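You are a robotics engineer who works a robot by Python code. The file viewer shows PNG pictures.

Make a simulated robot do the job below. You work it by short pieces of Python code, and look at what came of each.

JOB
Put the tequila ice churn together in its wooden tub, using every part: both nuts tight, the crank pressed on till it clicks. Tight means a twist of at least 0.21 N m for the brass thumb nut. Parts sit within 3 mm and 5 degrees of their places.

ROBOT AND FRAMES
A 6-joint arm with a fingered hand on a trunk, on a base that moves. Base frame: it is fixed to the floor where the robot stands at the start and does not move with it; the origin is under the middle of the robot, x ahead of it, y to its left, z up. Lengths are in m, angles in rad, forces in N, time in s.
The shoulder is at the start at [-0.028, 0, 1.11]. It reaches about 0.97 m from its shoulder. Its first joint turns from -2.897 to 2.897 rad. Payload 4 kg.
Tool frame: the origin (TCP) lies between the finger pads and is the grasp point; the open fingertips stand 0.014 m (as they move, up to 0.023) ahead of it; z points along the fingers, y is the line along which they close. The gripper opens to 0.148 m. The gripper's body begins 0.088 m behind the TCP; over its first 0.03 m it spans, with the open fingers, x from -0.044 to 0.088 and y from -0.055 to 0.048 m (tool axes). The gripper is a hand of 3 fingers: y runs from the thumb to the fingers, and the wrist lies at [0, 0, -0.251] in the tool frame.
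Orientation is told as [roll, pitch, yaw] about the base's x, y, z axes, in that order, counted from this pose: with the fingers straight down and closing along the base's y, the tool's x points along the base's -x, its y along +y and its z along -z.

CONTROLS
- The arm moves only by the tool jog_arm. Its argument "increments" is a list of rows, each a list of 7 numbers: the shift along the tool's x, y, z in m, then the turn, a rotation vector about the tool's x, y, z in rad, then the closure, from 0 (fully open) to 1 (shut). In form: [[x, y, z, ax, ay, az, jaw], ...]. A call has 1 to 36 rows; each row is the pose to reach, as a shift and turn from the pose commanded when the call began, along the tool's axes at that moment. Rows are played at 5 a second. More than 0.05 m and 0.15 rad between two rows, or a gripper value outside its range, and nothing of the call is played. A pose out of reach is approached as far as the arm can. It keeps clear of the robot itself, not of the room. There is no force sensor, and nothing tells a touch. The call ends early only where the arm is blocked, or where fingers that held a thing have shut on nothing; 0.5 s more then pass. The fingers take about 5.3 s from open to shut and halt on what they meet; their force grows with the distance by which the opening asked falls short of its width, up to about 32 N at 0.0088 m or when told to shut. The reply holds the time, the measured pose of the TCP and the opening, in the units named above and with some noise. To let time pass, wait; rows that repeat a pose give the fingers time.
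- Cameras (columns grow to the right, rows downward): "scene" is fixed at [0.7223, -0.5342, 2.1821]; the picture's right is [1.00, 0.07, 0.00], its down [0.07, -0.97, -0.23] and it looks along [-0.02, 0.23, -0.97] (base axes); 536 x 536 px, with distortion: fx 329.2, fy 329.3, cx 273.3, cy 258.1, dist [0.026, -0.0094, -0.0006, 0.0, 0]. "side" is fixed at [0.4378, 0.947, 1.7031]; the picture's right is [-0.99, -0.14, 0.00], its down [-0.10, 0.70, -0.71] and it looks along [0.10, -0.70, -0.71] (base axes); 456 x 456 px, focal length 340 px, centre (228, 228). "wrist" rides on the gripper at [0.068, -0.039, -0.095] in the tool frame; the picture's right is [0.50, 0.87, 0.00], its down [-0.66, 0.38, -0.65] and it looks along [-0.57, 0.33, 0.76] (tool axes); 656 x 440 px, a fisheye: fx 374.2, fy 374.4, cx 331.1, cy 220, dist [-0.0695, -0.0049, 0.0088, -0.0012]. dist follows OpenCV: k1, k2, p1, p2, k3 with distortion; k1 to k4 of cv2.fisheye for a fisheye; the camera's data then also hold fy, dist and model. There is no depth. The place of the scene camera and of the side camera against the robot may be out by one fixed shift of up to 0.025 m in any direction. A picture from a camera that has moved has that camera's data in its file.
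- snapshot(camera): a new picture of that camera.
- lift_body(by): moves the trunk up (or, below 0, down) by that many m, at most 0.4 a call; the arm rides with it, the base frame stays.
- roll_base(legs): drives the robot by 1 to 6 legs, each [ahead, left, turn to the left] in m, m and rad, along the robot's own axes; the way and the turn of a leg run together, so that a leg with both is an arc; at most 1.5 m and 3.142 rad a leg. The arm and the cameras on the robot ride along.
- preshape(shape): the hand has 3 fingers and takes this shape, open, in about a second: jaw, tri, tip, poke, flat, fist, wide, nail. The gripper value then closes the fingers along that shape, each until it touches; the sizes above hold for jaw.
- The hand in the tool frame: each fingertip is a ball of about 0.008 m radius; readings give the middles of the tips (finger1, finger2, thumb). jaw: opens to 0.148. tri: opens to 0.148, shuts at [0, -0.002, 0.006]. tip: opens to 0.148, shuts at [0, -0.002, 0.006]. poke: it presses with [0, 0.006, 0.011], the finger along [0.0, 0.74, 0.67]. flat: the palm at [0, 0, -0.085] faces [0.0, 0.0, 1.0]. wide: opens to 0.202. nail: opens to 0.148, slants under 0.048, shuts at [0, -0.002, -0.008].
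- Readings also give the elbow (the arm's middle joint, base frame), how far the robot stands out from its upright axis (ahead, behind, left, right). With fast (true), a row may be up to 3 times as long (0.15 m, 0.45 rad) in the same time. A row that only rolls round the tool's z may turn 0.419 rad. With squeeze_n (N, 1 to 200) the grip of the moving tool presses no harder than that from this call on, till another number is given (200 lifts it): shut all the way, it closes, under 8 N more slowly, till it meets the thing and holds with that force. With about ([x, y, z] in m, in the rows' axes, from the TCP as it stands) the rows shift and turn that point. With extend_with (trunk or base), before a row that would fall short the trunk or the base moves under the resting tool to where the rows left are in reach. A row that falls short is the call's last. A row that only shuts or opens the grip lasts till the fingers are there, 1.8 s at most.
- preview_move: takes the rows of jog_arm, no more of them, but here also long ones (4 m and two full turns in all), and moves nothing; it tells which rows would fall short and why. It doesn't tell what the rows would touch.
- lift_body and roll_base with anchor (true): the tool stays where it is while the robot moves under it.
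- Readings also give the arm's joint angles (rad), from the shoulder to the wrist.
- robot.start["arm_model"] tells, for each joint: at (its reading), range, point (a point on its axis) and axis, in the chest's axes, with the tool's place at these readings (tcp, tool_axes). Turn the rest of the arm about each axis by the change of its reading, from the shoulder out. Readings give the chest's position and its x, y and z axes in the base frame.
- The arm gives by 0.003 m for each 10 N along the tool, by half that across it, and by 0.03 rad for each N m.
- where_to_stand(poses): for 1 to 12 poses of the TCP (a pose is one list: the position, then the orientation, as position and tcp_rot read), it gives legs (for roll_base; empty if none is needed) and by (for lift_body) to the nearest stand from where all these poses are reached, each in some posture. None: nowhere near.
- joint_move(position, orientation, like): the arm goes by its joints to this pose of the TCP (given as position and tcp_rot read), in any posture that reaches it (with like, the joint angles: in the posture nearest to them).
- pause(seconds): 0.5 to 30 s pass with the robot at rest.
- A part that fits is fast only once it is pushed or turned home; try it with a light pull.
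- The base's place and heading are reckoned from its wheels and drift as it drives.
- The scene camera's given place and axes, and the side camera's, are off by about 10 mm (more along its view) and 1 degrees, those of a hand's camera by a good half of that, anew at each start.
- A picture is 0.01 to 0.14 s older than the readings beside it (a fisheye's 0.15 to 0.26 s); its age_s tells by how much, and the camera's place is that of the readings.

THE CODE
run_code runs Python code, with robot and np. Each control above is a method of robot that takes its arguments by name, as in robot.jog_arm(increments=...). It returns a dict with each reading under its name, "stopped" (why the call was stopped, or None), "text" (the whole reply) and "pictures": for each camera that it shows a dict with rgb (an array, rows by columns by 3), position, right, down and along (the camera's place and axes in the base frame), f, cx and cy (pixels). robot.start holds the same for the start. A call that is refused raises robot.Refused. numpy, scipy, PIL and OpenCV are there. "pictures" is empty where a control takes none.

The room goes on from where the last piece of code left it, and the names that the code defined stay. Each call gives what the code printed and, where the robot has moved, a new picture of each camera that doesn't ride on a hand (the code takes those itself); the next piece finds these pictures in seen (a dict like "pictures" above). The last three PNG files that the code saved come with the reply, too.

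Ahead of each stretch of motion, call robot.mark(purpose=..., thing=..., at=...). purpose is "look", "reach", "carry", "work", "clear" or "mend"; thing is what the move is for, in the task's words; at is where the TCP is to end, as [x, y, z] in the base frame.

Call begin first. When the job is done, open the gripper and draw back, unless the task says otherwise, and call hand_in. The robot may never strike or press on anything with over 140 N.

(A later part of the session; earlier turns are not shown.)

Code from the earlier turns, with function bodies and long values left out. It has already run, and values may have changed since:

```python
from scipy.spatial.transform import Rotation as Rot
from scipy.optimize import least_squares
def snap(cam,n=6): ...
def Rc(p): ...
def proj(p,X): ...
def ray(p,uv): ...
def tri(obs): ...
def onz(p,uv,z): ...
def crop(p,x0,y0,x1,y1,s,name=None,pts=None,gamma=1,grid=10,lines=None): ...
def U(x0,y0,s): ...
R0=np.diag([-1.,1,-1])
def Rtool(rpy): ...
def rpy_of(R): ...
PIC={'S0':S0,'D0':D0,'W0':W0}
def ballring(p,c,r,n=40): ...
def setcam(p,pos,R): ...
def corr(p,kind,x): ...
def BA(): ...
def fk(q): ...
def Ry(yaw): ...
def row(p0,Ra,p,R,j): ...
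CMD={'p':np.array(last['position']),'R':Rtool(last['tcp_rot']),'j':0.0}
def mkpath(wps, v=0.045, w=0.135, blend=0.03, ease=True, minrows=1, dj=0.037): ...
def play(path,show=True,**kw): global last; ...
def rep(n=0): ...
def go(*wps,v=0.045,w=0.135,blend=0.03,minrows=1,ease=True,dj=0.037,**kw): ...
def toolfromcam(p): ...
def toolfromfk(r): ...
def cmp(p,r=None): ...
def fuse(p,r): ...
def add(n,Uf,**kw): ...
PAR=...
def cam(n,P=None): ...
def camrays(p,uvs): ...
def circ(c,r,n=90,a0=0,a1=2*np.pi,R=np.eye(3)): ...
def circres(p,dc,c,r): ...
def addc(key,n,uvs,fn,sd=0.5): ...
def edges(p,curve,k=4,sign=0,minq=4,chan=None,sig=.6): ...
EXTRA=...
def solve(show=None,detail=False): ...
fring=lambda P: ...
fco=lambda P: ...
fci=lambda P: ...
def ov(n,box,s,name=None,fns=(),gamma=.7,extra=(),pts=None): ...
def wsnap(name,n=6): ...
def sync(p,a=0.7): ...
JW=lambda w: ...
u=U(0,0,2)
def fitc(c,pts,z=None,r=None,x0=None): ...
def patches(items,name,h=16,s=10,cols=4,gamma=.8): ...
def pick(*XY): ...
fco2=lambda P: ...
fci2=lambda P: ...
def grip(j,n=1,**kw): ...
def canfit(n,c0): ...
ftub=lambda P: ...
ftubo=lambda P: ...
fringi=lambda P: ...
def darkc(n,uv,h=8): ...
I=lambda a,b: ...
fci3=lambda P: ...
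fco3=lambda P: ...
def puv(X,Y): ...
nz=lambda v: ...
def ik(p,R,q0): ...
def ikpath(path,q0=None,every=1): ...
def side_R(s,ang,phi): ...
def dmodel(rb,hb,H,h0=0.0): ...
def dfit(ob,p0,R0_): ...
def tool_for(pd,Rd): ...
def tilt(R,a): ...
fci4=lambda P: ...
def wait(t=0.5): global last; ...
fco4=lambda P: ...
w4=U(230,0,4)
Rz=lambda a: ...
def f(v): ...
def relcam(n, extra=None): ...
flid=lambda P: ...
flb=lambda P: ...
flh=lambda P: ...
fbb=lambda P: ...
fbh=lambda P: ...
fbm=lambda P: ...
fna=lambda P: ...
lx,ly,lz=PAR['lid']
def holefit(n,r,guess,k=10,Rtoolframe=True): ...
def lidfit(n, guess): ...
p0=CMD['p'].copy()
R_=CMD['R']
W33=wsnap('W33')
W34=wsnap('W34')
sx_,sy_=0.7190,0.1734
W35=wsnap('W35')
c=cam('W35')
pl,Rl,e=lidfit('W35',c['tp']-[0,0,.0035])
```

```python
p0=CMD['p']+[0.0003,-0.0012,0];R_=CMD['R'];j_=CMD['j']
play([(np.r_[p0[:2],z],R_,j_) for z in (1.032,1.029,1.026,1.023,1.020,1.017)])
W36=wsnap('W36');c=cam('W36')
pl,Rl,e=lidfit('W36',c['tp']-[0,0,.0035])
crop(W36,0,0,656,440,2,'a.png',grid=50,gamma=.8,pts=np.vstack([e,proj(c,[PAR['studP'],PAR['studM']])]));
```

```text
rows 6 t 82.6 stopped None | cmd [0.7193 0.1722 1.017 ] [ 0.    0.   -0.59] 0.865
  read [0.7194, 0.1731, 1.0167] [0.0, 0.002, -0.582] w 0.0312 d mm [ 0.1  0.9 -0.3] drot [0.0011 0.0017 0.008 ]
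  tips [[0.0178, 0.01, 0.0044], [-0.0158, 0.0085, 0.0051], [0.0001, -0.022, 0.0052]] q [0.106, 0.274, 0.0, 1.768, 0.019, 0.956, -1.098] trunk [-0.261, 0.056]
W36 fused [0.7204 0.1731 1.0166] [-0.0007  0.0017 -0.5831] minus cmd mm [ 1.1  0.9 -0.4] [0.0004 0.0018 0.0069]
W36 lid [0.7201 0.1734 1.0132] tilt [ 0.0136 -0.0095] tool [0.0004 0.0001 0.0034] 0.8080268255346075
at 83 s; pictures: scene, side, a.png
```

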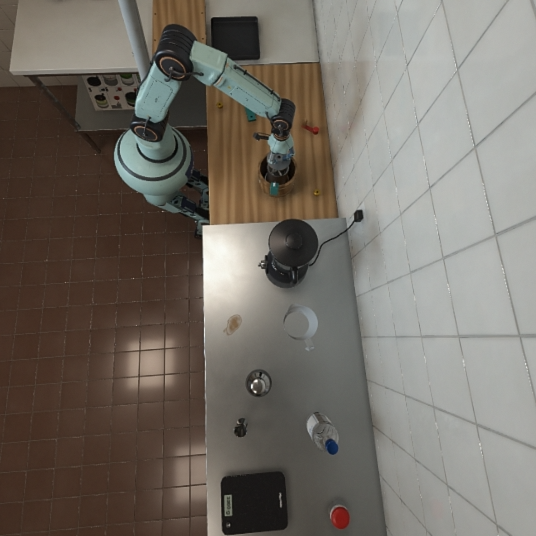

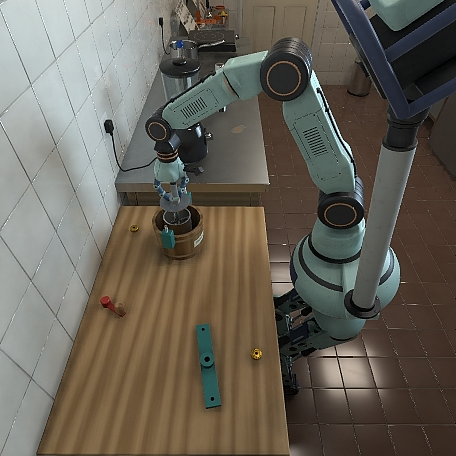

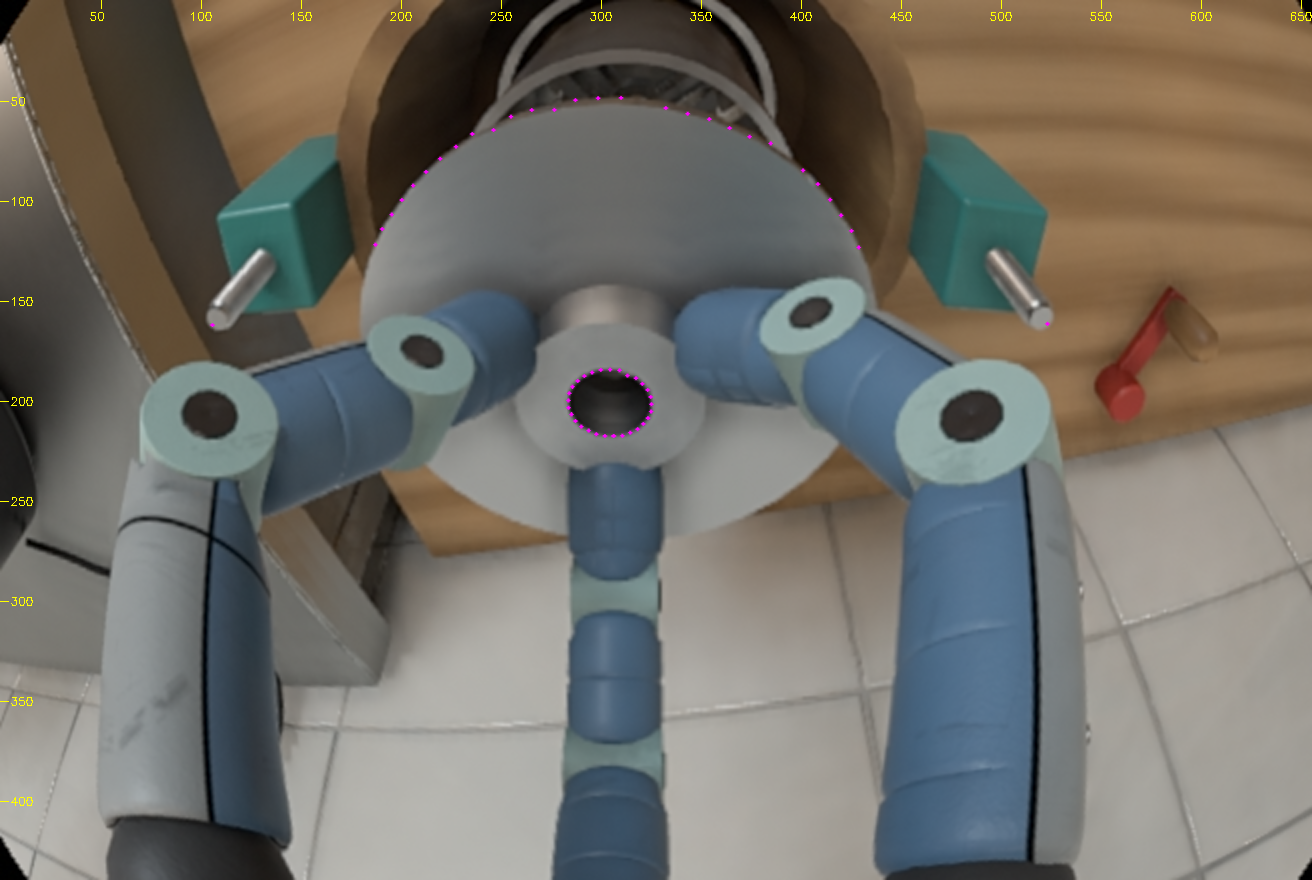

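```python
p0=CMD['p']+[-0.0003,0,0]
play([(np.r_[p0[:2],z],R_,j_) for z in (1.011,1.001,0.989,0.978,0.969,0.963,0.959,0.956,0.954)])
W37=wsnap('W37');c=cam('W37')
crop(W37,0,0,656,440,2,'a.png',grid=50,gamma=.8,pts=proj(c,[PAR['studP'],PAR['studM'],[.7188,.1736,1.004]]),lines=[proj(c,circ(np.r_[PAR['can4'][:2],.941],.0483))]);
```

```text
rows 9 t 84.7 stopped None | cmd [0.719  0.1722 0.954 ] [ 0.    0.   -0.59] 0.865
  read [0.719, 0.1722, 0.9575] [-0.003, -0.001, -0.583] w 0.0316 d mm [0.  0.  3.5] drot [-0.0031  0.0008  0.007 ]
  tips [[0.0177, 0.0105, 0.0043], [-0.0158, 0.0085, 0.0051], [0.0001, -0.022, 0.0052]] q [0.105, 0.361, 0.0, 1.827, 0.017, 0.806, -1.098] trunk [-0.261, 0.056]
W37 fused [0.7197 0.1727 0.9576] [-0.0019 -0.0015 -0.5831] minus cmd mm [0.7 0.5 3.6] [-0.0024 -0.0002  0.0069]
at 85 s; pictures: scene, side, a.png
```

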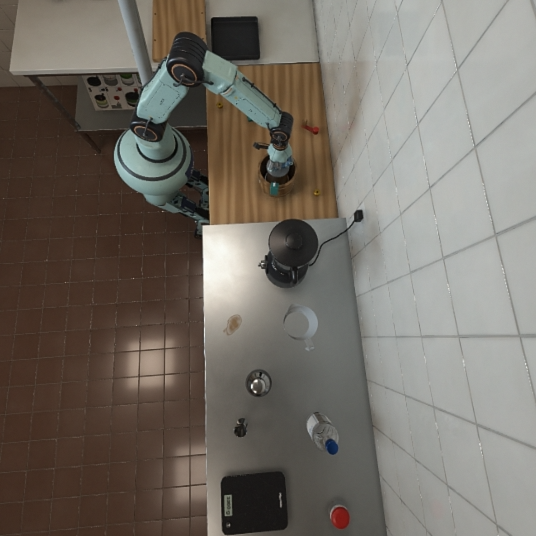

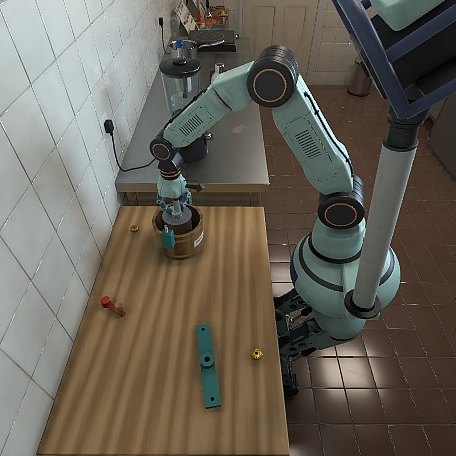

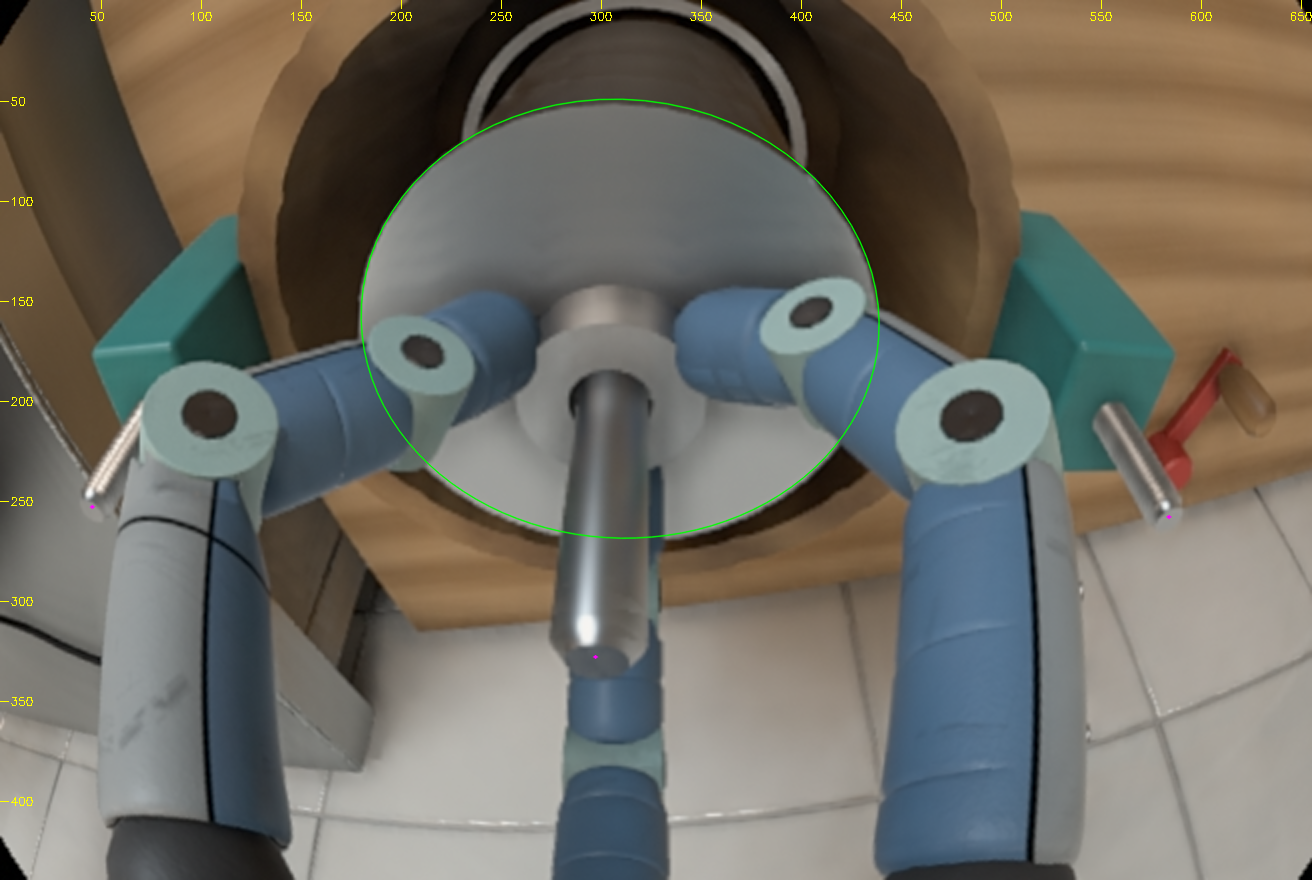

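```python
robot.mark(purpose='clear',thing='lid',at=[0.719,0.173,1.05])
grip(JW(.046))
W38=wsnap('W38');sync(W38,.5)
bx,by,bz=PAR['brC']
robot.mark(purpose='reach',thing='bridge',at=[float(bx),float(by),0.825])
path=mkpath([([.719,.173,1.05],-0.55,JW(.056)),([.57,.52,1.02],-0.15,None),([bx,by,0.92],-0.083,None),([bx,by,0.852],None,None)],v=0.04,blend=0.03)
play(path)
W39=wsnap('W39');c=cam('W39')
fbp=lambda P:(P['brP'],P['brd'][2])
ov('W39',(0,0,656,440),2,'a.png',[fbb,fbh,fbm,fbp]);crop(W38,0,0,656,440,2,'b.png',grid=50,gamma=.8);
```

```text
rows 1 t 86.0 stopped None | cmd [0.719  0.1722 0.954 ] [ 0.    0.   -0.59] 0.689
  read [0.7183, 0.1723, 0.9589] [-0.002, -0.002, -0.581] w 0.0482 d mm [-0.7  0.1  4.9] drot [-0.0028 -0.0006  0.009 ]
  tips [[0.0248, 0.0138, 0.0047], [-0.0253, 0.0148, 0.0053], [0.0003, -0.0324, 0.0063]] q [0.105, 0.36, 0.0, 1.827, 0.016, 0.808, -1.096] trunk [-0.261, 0.056]
W38 fused [0.7196 0.1719 0.9585] [-0.0022 -0.0025 -0.5829] minus cmd mm [ 0.6 -0.3  4.5] [-0.0033 -0.0009  0.0071]
rows 18 t 90.1 stopped None | cmd [0.5405 0.5857 0.852 ] [ 0.     0.    -0.083] 0.622
  read [0.5416, 0.586, 0.8484] [-0.004, -0.001, -0.082] w 0.0559 d mm [ 1.1  0.3 -3.6] drot [-0.0041 -0.0007  0.001 ]
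  tips [[0.031, 0.018, 0.0056], [-0.0314, 0.0176, 0.006], [-0.0007, -0.0357, 0.0066]] q [-0.866, 0.593, 0.0, 1.904, -0.213, 0.562, -0.443] trunk [-0.261, 0.056]
W39 fused [0.5415 0.5858 0.8495] [-0.0038 -0.     -0.081 ] minus cmd mm [ 1.   0.1 -2.5] [-0.0038  0.0003  0.002 ]
at 90 s; pictures: scene, side, a.png, b.png
```

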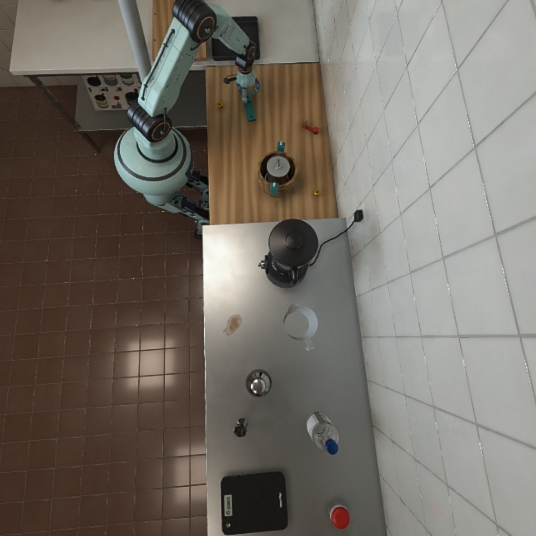

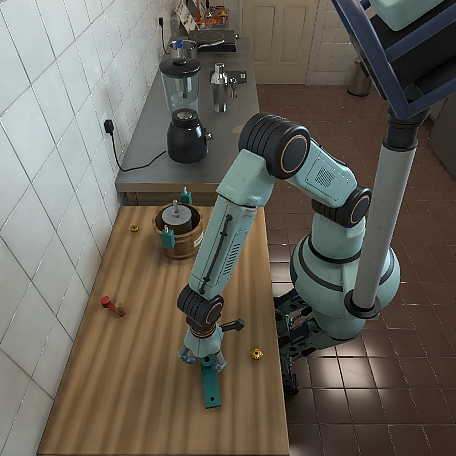

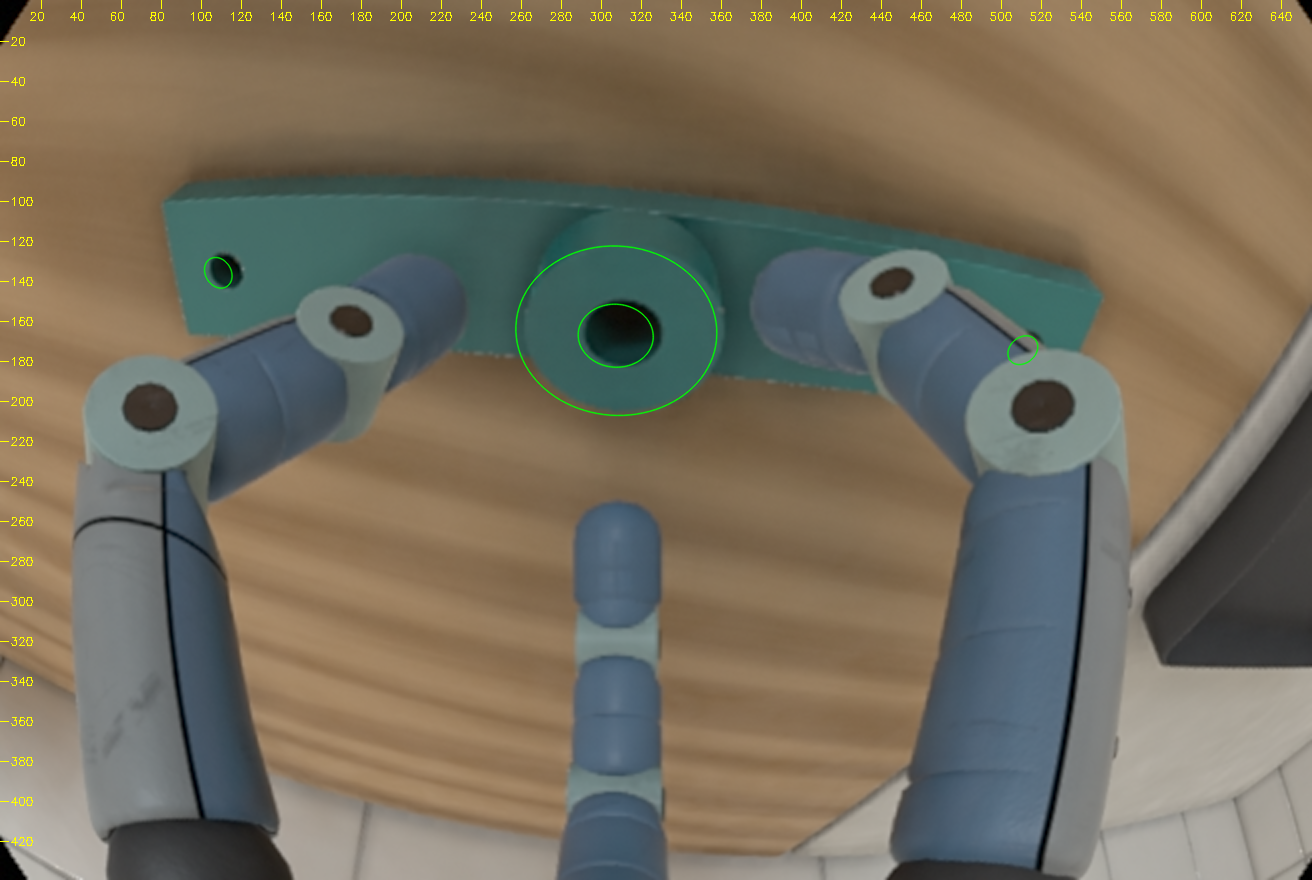

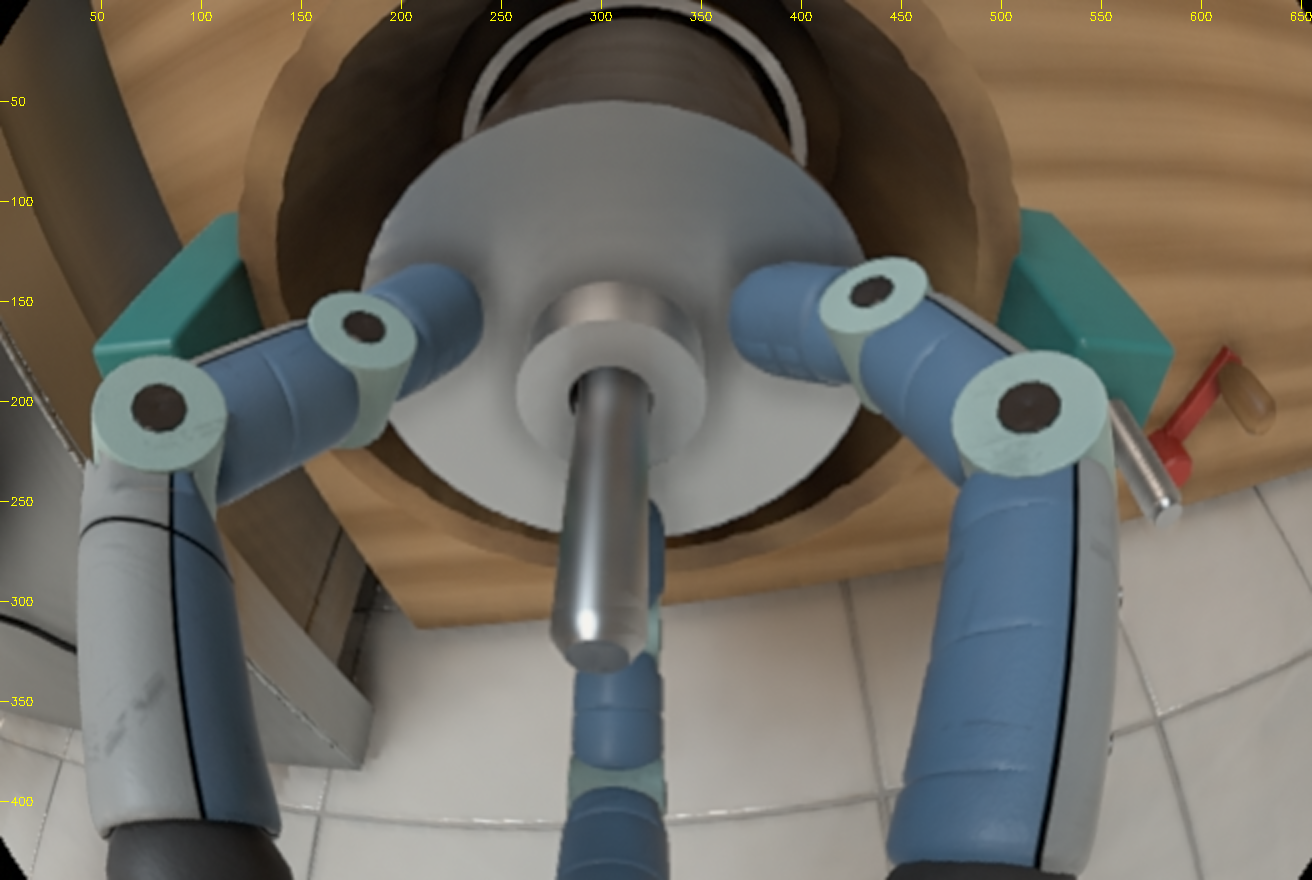

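```python
c=cam('W39')
e=edges(c,proj(c,circ(PAR['brC'],.0072,30))+[4,-1],3,sign=1,chan=[0,1,0]);fc=fitc(c,e,z=bz);print(fc)
e2=edges(c,proj(c,circ(PAR['brM'],.0047,20))+[3.5,-.5],3,sign=1,chan=[0,1,0]);fm=fitc(c,e2,z=PAR['brM'][2]);print(fm,np.linalg.norm((fm[0]-fc[0])[:2]))
cor=[onz(c,u(*a),PAR['brM'][2]) for a in [(163,201),(188,334),(1104,294)]];print(cor,np.linalg.norm(cor[0]-cor[1]),np.linalg.norm(cor[0]-cor[2]))
sync(W39,.9)
path=mkpath([([fc[0][0],fc[0][1],0.8258],-0.083,JW(.05))],v=0.012);path+=[(path[-1][0],path[-1][1],JW(.024))]
play(path,squeeze_n=16)
W40=wsnap('W40');c=cam('W40')
crop(W40,0,0,656,440,2,'a.png',grid=50,gamma=.8);
```

```text
(array([0.5394, 0.5868, 0.8262]), np.float64(0.007314693340136238), np.float64(0.13816127576381287))
(array([0.5694, 0.4978, 0.81  ]), np.float64(0.004704783638547706), np.float64(0.14918621581161623)) 0.09390082741844805
[array([0.5567, 0.4767, 0.81  ]), array([0.592 , 0.4881, 0.81  ]), array([0.4863, 0.6855, 0.81  ])] 0.03716207045335309 0.22036553573854845
rows 5 t 92.1 stopped None | cmd [0.5394 0.5868 0.8258] [ 0.     0.    -0.083] 0.838
  read [0.5392, 0.5873, 0.8254] [0.001, 0.001, -0.081] w 0.0351 d mm [-0.2  0.5 -0.4] drot [0.0011 0.0009 0.002 ]
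  tips [[0.0207, 0.0123, 0.0052], [-0.0195, 0.0112, 0.0049], [-0.0002, -0.0237, 0.0049]] q [-0.864, 0.644, 0.0, 1.902, -0.225, 0.511, -0.428] trunk [-0.261, 0.056]
W40 fused [0.5396 0.5869 0.826 ] [ 0.001   0.0013 -0.0816] minus cmd mm [0.2 0.1 0.2] [0.0011 0.0012 0.0014]
at 92 s; pictures: scene, side, a.png
```

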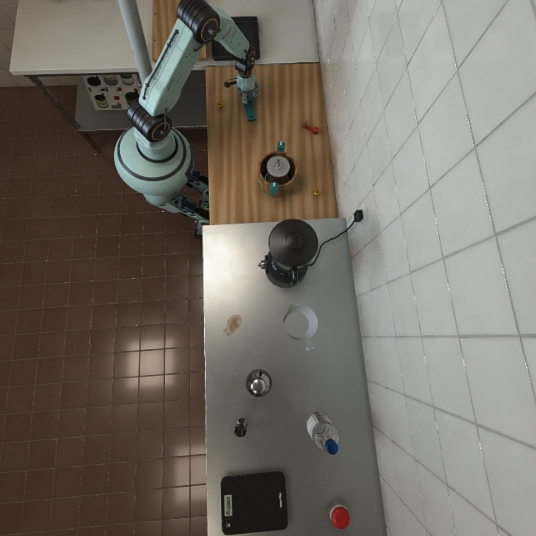

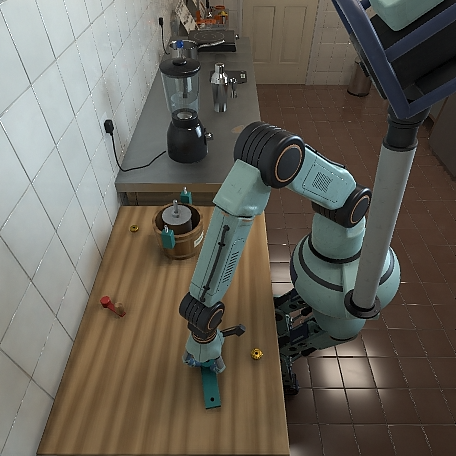

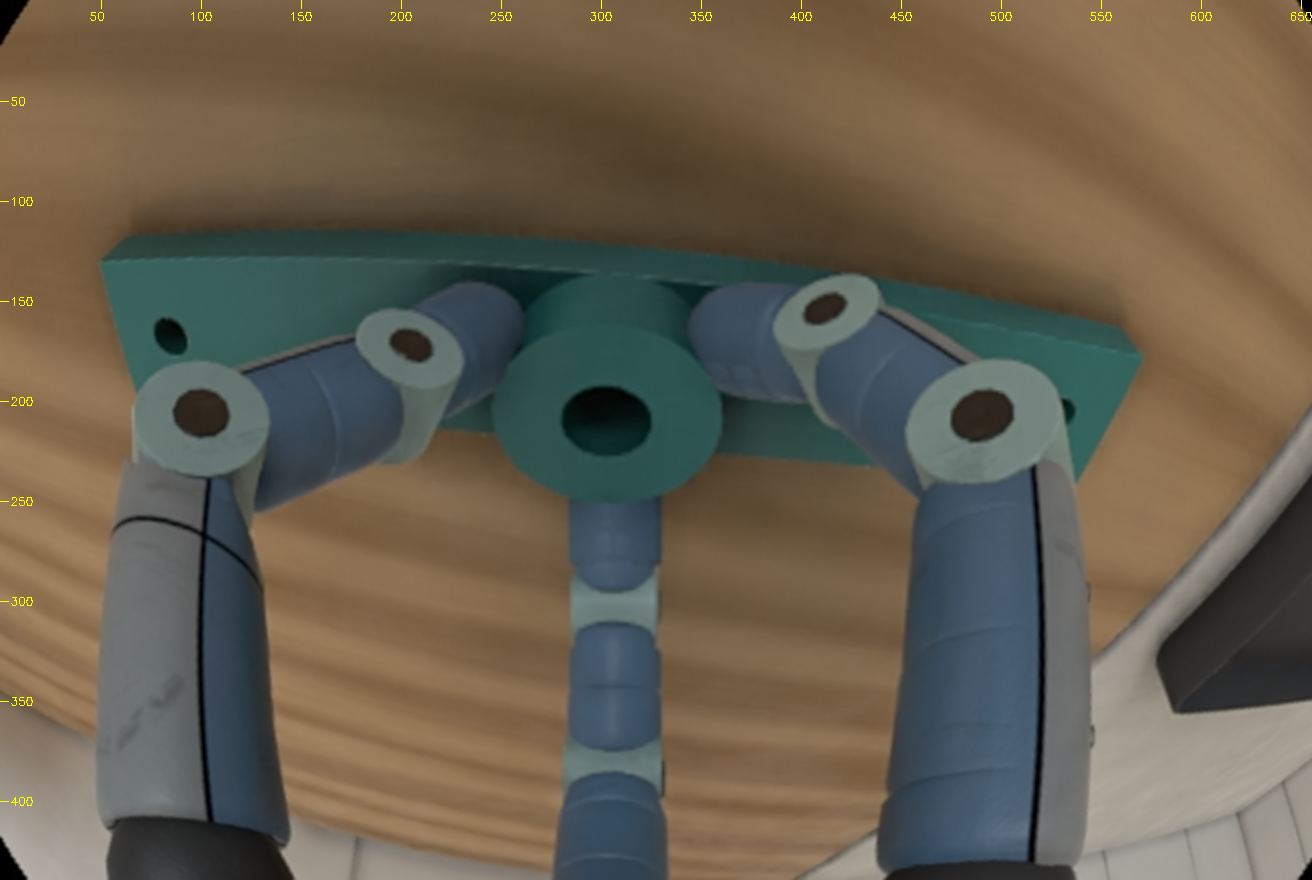

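```python
def lineres(c,dc,a,b):
    n_=nz(np.cross(a-c['position'],b-c['position']));return (dc@Rc(c))@n_*c['f']
BW,BL=0.019,0.111
def brfit(n,p,R,k0=5,free=False):
    c=cam(n);p=np.array(p);ex=np.array([BW,BL])
    for kk in (k0,2.5):
        E=[];L=[];G=[0,1,0];TE=[-1,1,0]
        E.append((edges(c,proj(c,circ(p,.0073,24,R=R)),kk,sign=1,chan=G),[0,0,0],.0073))
        E.append((edges(c,proj(c,circ(p+R@[0,-.095,-.016],.0047,20,R=R)),min(kk,5),sign=1,chan=G),[0,-.095,-.016],.0047))
        ln=lambda a,b,m:proj(c,p+np.linspace(a,b,m)@R.T)
        w_,l_=ex
        L.append((edges(c,ln([-w_,-.10,-.024],[-w_,.10,-.024],24),kk,chan=TE,minq=2),lambda w,l:([-w,-1,-.024],[-w,1,-.024])))
        L.append((edges(c,ln([-.015,-l_,-.016],[.008,-l_,-.016],8),kk,chan=TE),lambda w,l:([-1,-l,-.016],[1,-l,-.016])))
        L.append((edges(c,ln([-.015,l_,-.016],[.012,l_,-.016],8),kk,chan=TE),lambda w,l:([-1,l,-.016],[1,l,-.016])))
        D=[(camrays(c,e),np.array(o,float),r) for e,o,r in E];DL=[(camrays(c,e),g) for e,g in L]
        def f(v):
            Rr=Rot.from_rotvec(v[3:6]).as_matrix()@R;q=setcam(c,Rr.T@(c['position']-v[:3]),Rc(c)@Rr)
            return np.concatenate([circres(q,dc,o,r) for dc,o,r in D]+[lineres(q,dc,*map(np.array,g(*v[6:8]))) for dc,g in DL]+[Rr[:2,2]/(.0005 if free else .03),(v[6:8]-[BW,BL])/(.01 if free else 1e-5)])
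        s=least_squares(f,np.r_[p,0,0,0,ex],loss='soft_l1',f_scale=.5,x_scale=.001);p=s.x[:3];R=Rot.from_rotvec(s.x[3:6]).as_matrix()@R;ex=s.x[6:8]
    print(n,'bridge',p,'rotvec',Rot.from_matrix(R).as_rotvec(),'dims',ex,'tool',c['tR'].T@(p-c['tp']),Rot.from_matrix(R0@c['tR'].T@R).as_rotvec(),'rms',np.sqrt(np.mean(s.fun**2)))
    return p,R,np.vstack([e[0] for e in E+L]),ex
pb,Rb,e,ex=brfit('W40',[.5394,.5868,.8262],Rz(np.radians(18.5)),free=True);BW,BL=ex
crop(W40,0,80,656,300,2,'b.png',grid=50,gamma=.8,pts=e)
c=cam('W40');Bp=c['tR'].T@(pb-c['tp']);BR=c['tR'].T@Rb
sv=PAR['studP']-PAR['studM'];syaw=np.arctan2(sv[1],sv[0])-np.pi/2;print(syaw)
def tool_for_bridge(p): 
    R=Rz(syaw)@BR.T;return np.array(p)-R@Bp,R
c38=cam('W38');print('shaft top',[onz(c38,u(598,657),z) for z in (1.0035,1.0045)])
ph,Rh=tool_for_bridge([.7188,.1734,1.035]);print(ph,rpy_of(Rh))
sync(W40,.5)
robot.mark(purpose='carry',thing='bridge',at=[0.7186,0.1733,0.979])
go(([.5394,.5868,0.95],-0.12,None),([.60,.46,1.055],-0.25,None),(ph+[0,0,.02],Rh,None),(ph,Rh,None),v=0.032,blend=0.04)
W41=wsnap('W41');c=cam('W41')
crop(W41,0,0,656,440,2,'a.png',grid=50,gamma=.8,pts=proj(c,[PAR[k] for k in ['studP','studM','lPa','lPb','lPb0']]));
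```

```text
W40 bridge [0.5404 0.5872 0.826 ] rotvec [0.0001 0.     0.3248] dims [0.0207 0.1116] tool [-0.0008  0.0003  0.    ] [-0.0011 -0.0011  0.4064] rms 0.27420905473855417
-0.0644328035446653
shaft top [array([0.7209, 0.1729, 1.0035]), array([0.7194, 0.1732, 1.0045])]
[0.7179 0.1735 1.035 ] [ 0.0009  0.0013 -0.4708]
rows 21 t 96.8 stopped None | cmd [0.7179 0.1735 1.035 ] [ 0.0009  0.0013 -0.4708] 0.838
  read [0.7169, 0.1753, 1.0348] [0.004, -0.001, -0.468] w 0.0354 d mm [-1.   1.8 -0.2] drot [ 0.0017 -0.0034  0.0028]
  tips [[0.0191, 0.0111, 0.0051], [-0.0195, 0.0112, 0.0049], [-0.0002, -0.0237, 0.0049]] q [0.11, 0.241, 0.0, 1.761, 0.023, 0.993, -1.218] trunk [-0.261, 0.056]
W41 fused [0.7165 0.1739 1.035 ] [ 0.0034  0.     -0.4681] minus cmd mm [-1.4  0.5 -0. ] [ 0.0016 -0.0022  0.0027]
at 97 s; pictures: scene, side, b.png, a.png
```

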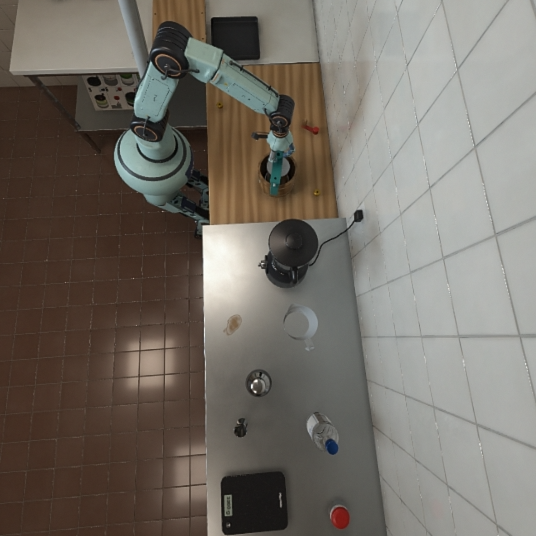

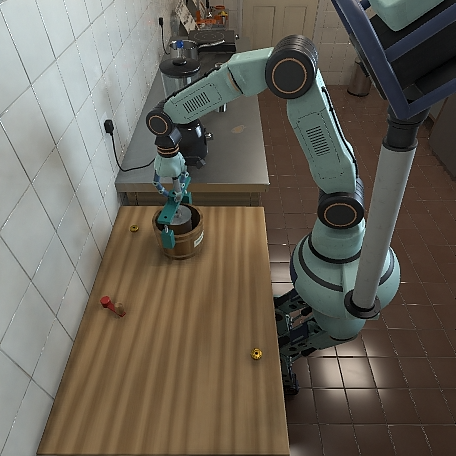

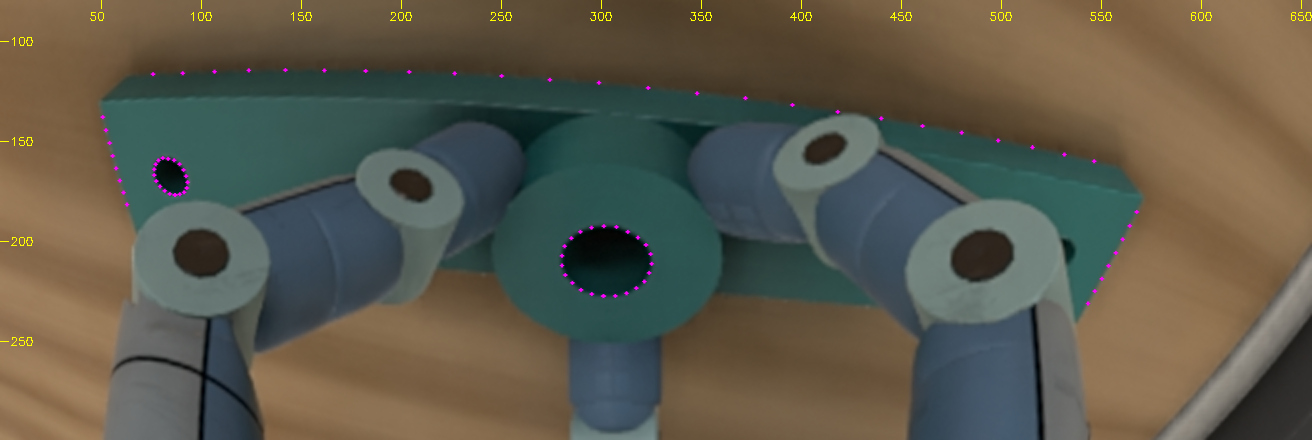

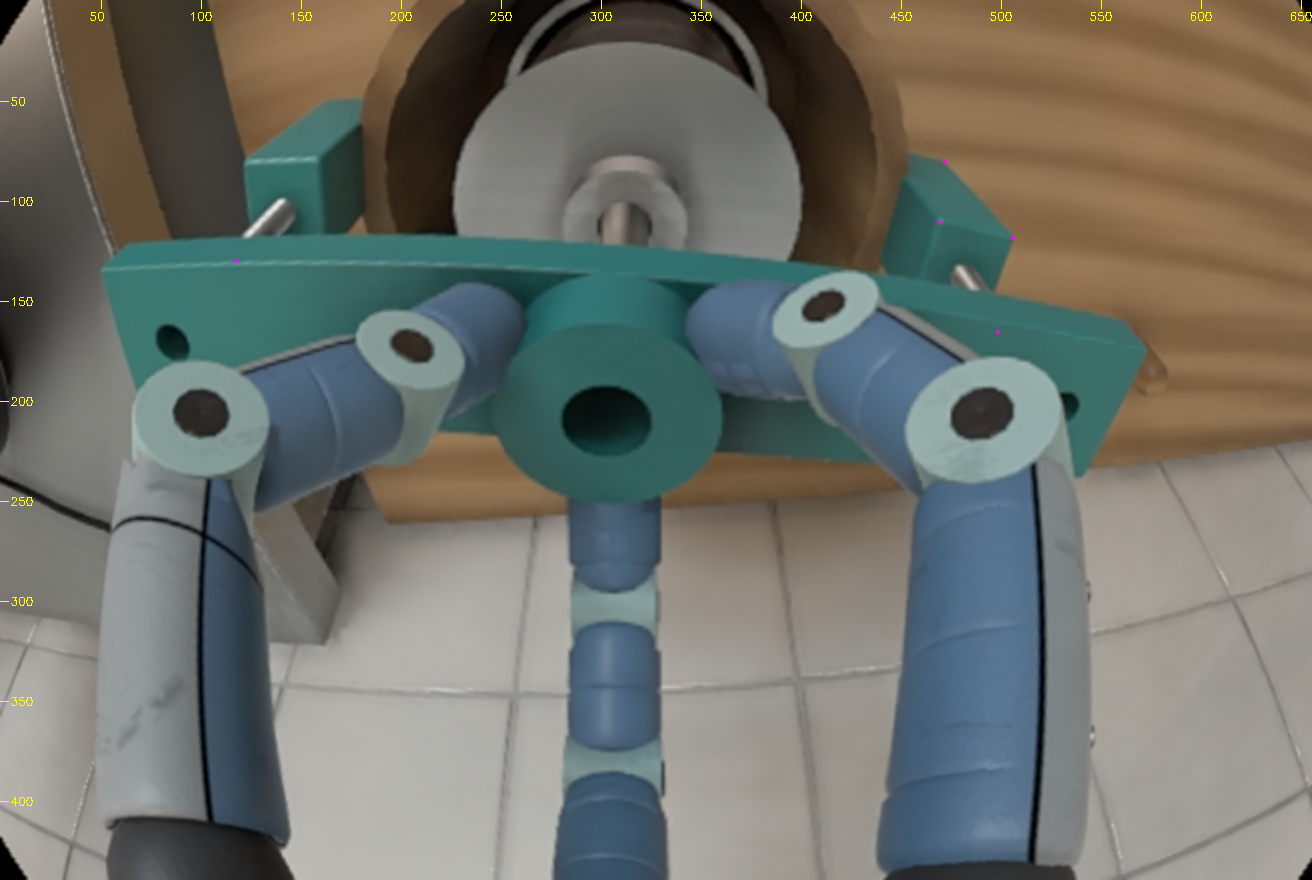

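```python
pb,Rb,e,_=brfit('W41',c['tp']+c['tR']@Bp,Rz(.02)@c['tR']@BR,k0=5)
crop(W41,0,80,656,300,2,'b.png',grid=50,gamma=.8,pts=e)
ctr=(PAR['studP']+PAR['studM'])/2;ey=nz(sv*[1,1,0]);mir=lambda X:X-2*ey*((X-ctr)@ey)
lMa,lMb=mir(PAR['lPa']),mir(PAR['lPb'])
it=[]
for n in ['W29','W26','W41']: it+=[(n,'lMb',lMb),(n,'lMa',lMa),(n,'lPa',None),(n,'lPb',None)]
it+=[('W29','studM',None),('W29','studP',None),('W37','studM',None),('W37','studP',None)]
patches(it,'a.png')
```

```text
W41 bridge [0.7172 0.1739 1.0352] rotvec [ 0.005  -0.0093 -0.0421] dims [0.0207 0.1116] tool [-0.0006  0.0002 -0.0002] [ 0.0037 -0.0073  0.4261] rms 0.32334496643931615
at 97 s; pictures: b.png, a.png
```

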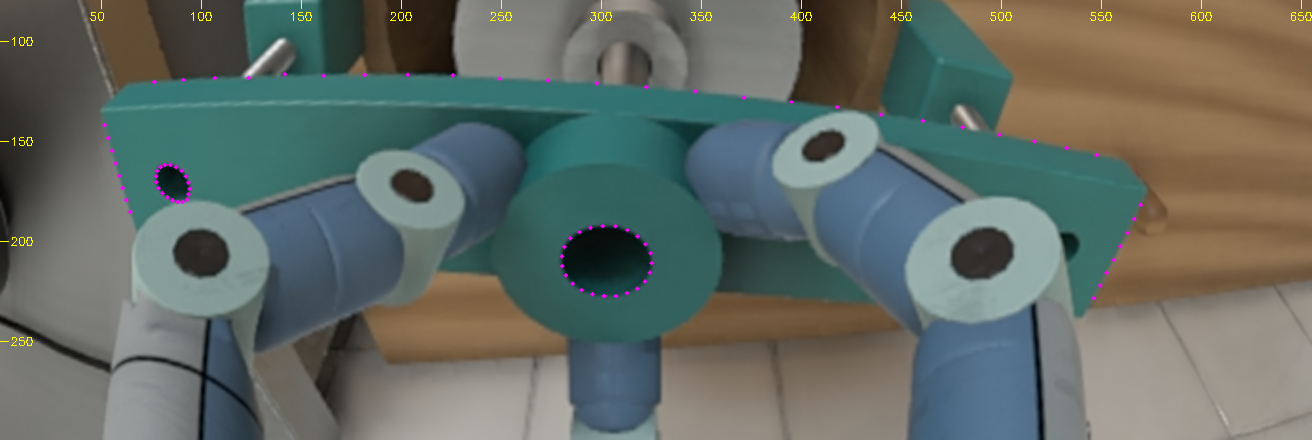

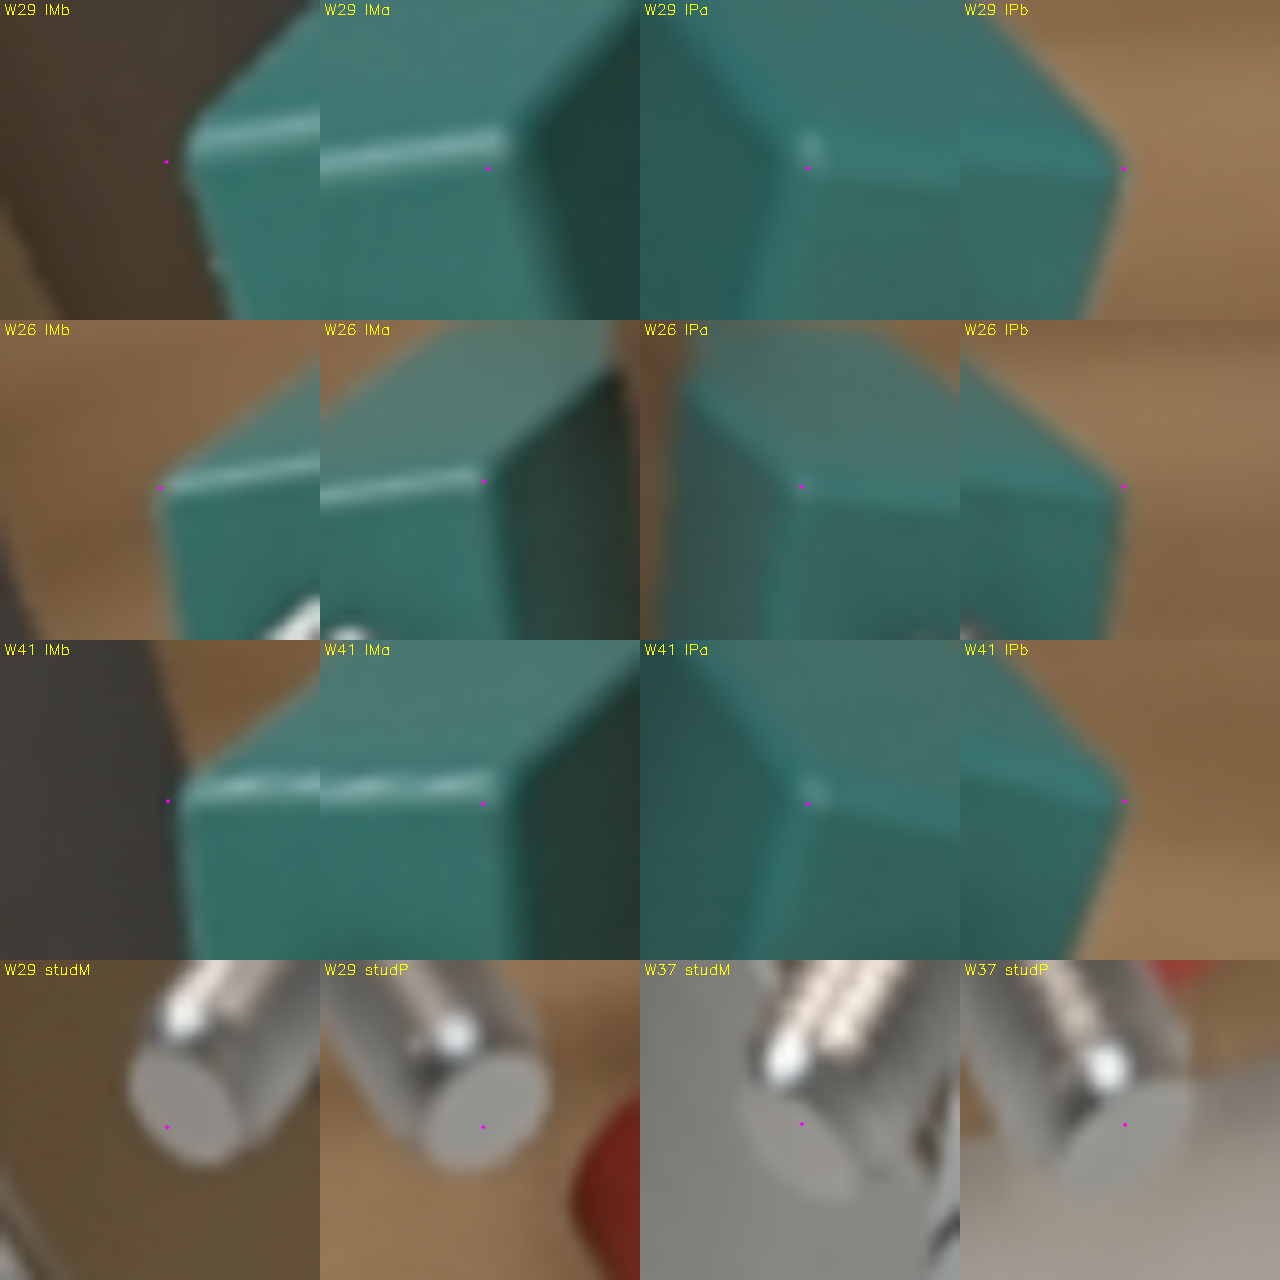

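```python
pick((184,147),(512,141),(803,149),(1128,160),(153,490),(488,475),(803,484),(1129,488),(176,792),(502,785),(808,792),(1131,797),(185,1108),(488,1113),(798,1144),(1126,1139))
PAR['lid2']=np.array([.7193,.1733,.9543]);fl2=lambda P:(P['lid2']+[0,0,P['lidd'][0]-P['lid'][2]],P['lidd'][1]-.0004)
for n in ['W41','W38']:
    c=cam(n);e=edges(c,proj(c,circ(*fl2(PAR),60)),4,sign=-1);e=e[e[:,1]<115];addc('lid2',n,e,fl2,.7)
add('W38',u,studP=(1167,516));add('W37',u,shaft=(598,661));add('W38',u,shaft=(598,657));PAR['shaft']=np.array([.719,.1733,1.004]);EXTRA['sh']=lambda P:list((P['shaft']-P['lid2'])[:2]/.0008)
solve(['wt','wr','tub','can4','lid2','shaft','studP','studM','lPa','lMa','eW41','eW29','eW37'])
sv=PAR['studP']-PAR['studM'];syaw=np.arctan2(sv[1],sv[0])-np.pi/2;ctr=(PAR['studP']+PAR['studM'])/2;print(syaw,ctr,np.linalg.norm(sv))
pb,Rb,e,_=brfit('W41',pb,Rb,k0=3)
def corr_cmd(c,p_obj,R_obj,p_des,R_des):
    dR=R_des@R_obj.T;tp_new=np.array(p_des)+dR@(c['tp']-p_obj);return CMD['p']+tp_new-c['tp'],dR@CMD['R']
c=cam('W41');tg=(ctr+PAR['shaft'])/2
p1,R1=corr_cmd(c,pb,Rb,[tg[0],tg[1],pb[2]],Rz(syaw));print(p1-CMD['p'],Rot.from_matrix(R1@CMD['R'].T).as_rotvec())
assert np.linalg.norm(p1-CMD['p'])<.004
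j_=CMD['j']
play([(p1+[0,0,-z],R1,j_) for z in (0.001,.003,.006,.010,.014,.018,.021,.0225,.023)])
W42=wsnap('W42');c=cam('W42')
crop(W42,0,0,656,440,2,'b.png',grid=50,gamma=.8)
patches([('W42','lMb',None),('W42','lMa',None),('W42','lPa',None),('W42','lPb',None)],'a.png')
```

```text
code15:76: RuntimeWarning: invalid value encountered in sqrt
  PAR.update({k:v.copy() for k,v in un(s.x).items()}); sd=un(np.sqrt(np.diag(np.linalg.pinv(s.jac.T@s.jac))))
cost 146.86380185910576 1259
wt [0.0027 0.0077 0.0001] +- [0.3 0.3 0.5]
wr [ 0.0031 -0.0059  0.0055] +- [0.9 1.  1.2]
tub [0.7183 0.1732 0.9229 0.0747] +- [0.4 0.3 0.6 0.2]
can4 [0.7192 0.1733 0.938 ] +- [0.4 0.3 0.5]
lid2 [0.7193 0.1735 0.954 ] +- [0.5 0.3 0.8]
shaft [0.7194 0.1742 1.0037] +- [0.9 0.4 0.7]
studP [0.7244 0.268  0.984 ] +- [0.4 0.4 0.5]
studM [0.7123 0.0786 0.9839] +- [0.4 0.3 0.5]
lPa [0.7088 0.2572 0.9549] +- [0.4 0.4 0.5]
lMa [0.6979 0.0912 0.9544] +- [0.6 0.7 1.3]
eW41 [-0.     -0.0006  0.0007 -0.0002  0.0001  0.0001] +- [0.3 0.3 0.4 1.2 1.2 1. ]
eW29 [ 0.     -0.0005  0.0008 -0.0005  0.0002 -0.0001] +- [0.2 0.3 0.3 1.2 1.2 1. ]
eW37 [-0.0003  0.0003 -0.0005 -0.0001  0.0001 -0.001 ] +- [0.3 0.3 0.3 1.  1.2 1.2]
  big ('knob', 'W12') [-1. -3.]
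  big ('lPa', 'W13') [-2.3 -2.1]
  big ('tubi', 'W3') [ 0.3 -0.1 -1.3 -1.   0.4  2.2  4.7]
-0.06414394534873624 [0.7183 0.1733 0.9839] 0.1898343101570926
W41 bridge [0.7171 0.1733 1.0358] rotvec [ 0.0046 -0.0096 -0.042 ] dims [0.0207 0.1116] tool [-0.0006  0.0002 -0.0001] [ 0.0037 -0.0076  0.426 ] rms 0.32329919323952705
[0.0017 0.0005 0.    ] [-0.0043  0.0097 -0.0221]
rows 9 t 98.9 stopped None | cmd [0.7197 0.1739 1.0121] [-0.0074  0.0079 -0.493 ] 0.838
  read [0.7176, 0.1734, 1.0094] [-0.001, 0.008, -0.491] w 0.0354 d mm [-2.1 -0.5 -2.7] drot [ 0.0057 -0.0029  0.0019]
  tips [[0.0191, 0.0111, 0.0051], [-0.0195, 0.0112, 0.0049], [-0.0002, -0.0237, 0.0049]] q [0.108, 0.281, 0.0, 1.78, 0.021, 0.944, -1.194] trunk [-0.261, 0.056]
W42 fused [0.7173 0.1731 1.01  ] [-0.0017  0.0083 -0.4908] minus cmd mm [-2.4 -0.8 -2.1] [ 0.0052 -0.0024  0.0022]
at 99 s; pictures: scene, side, b.png, a.png
```

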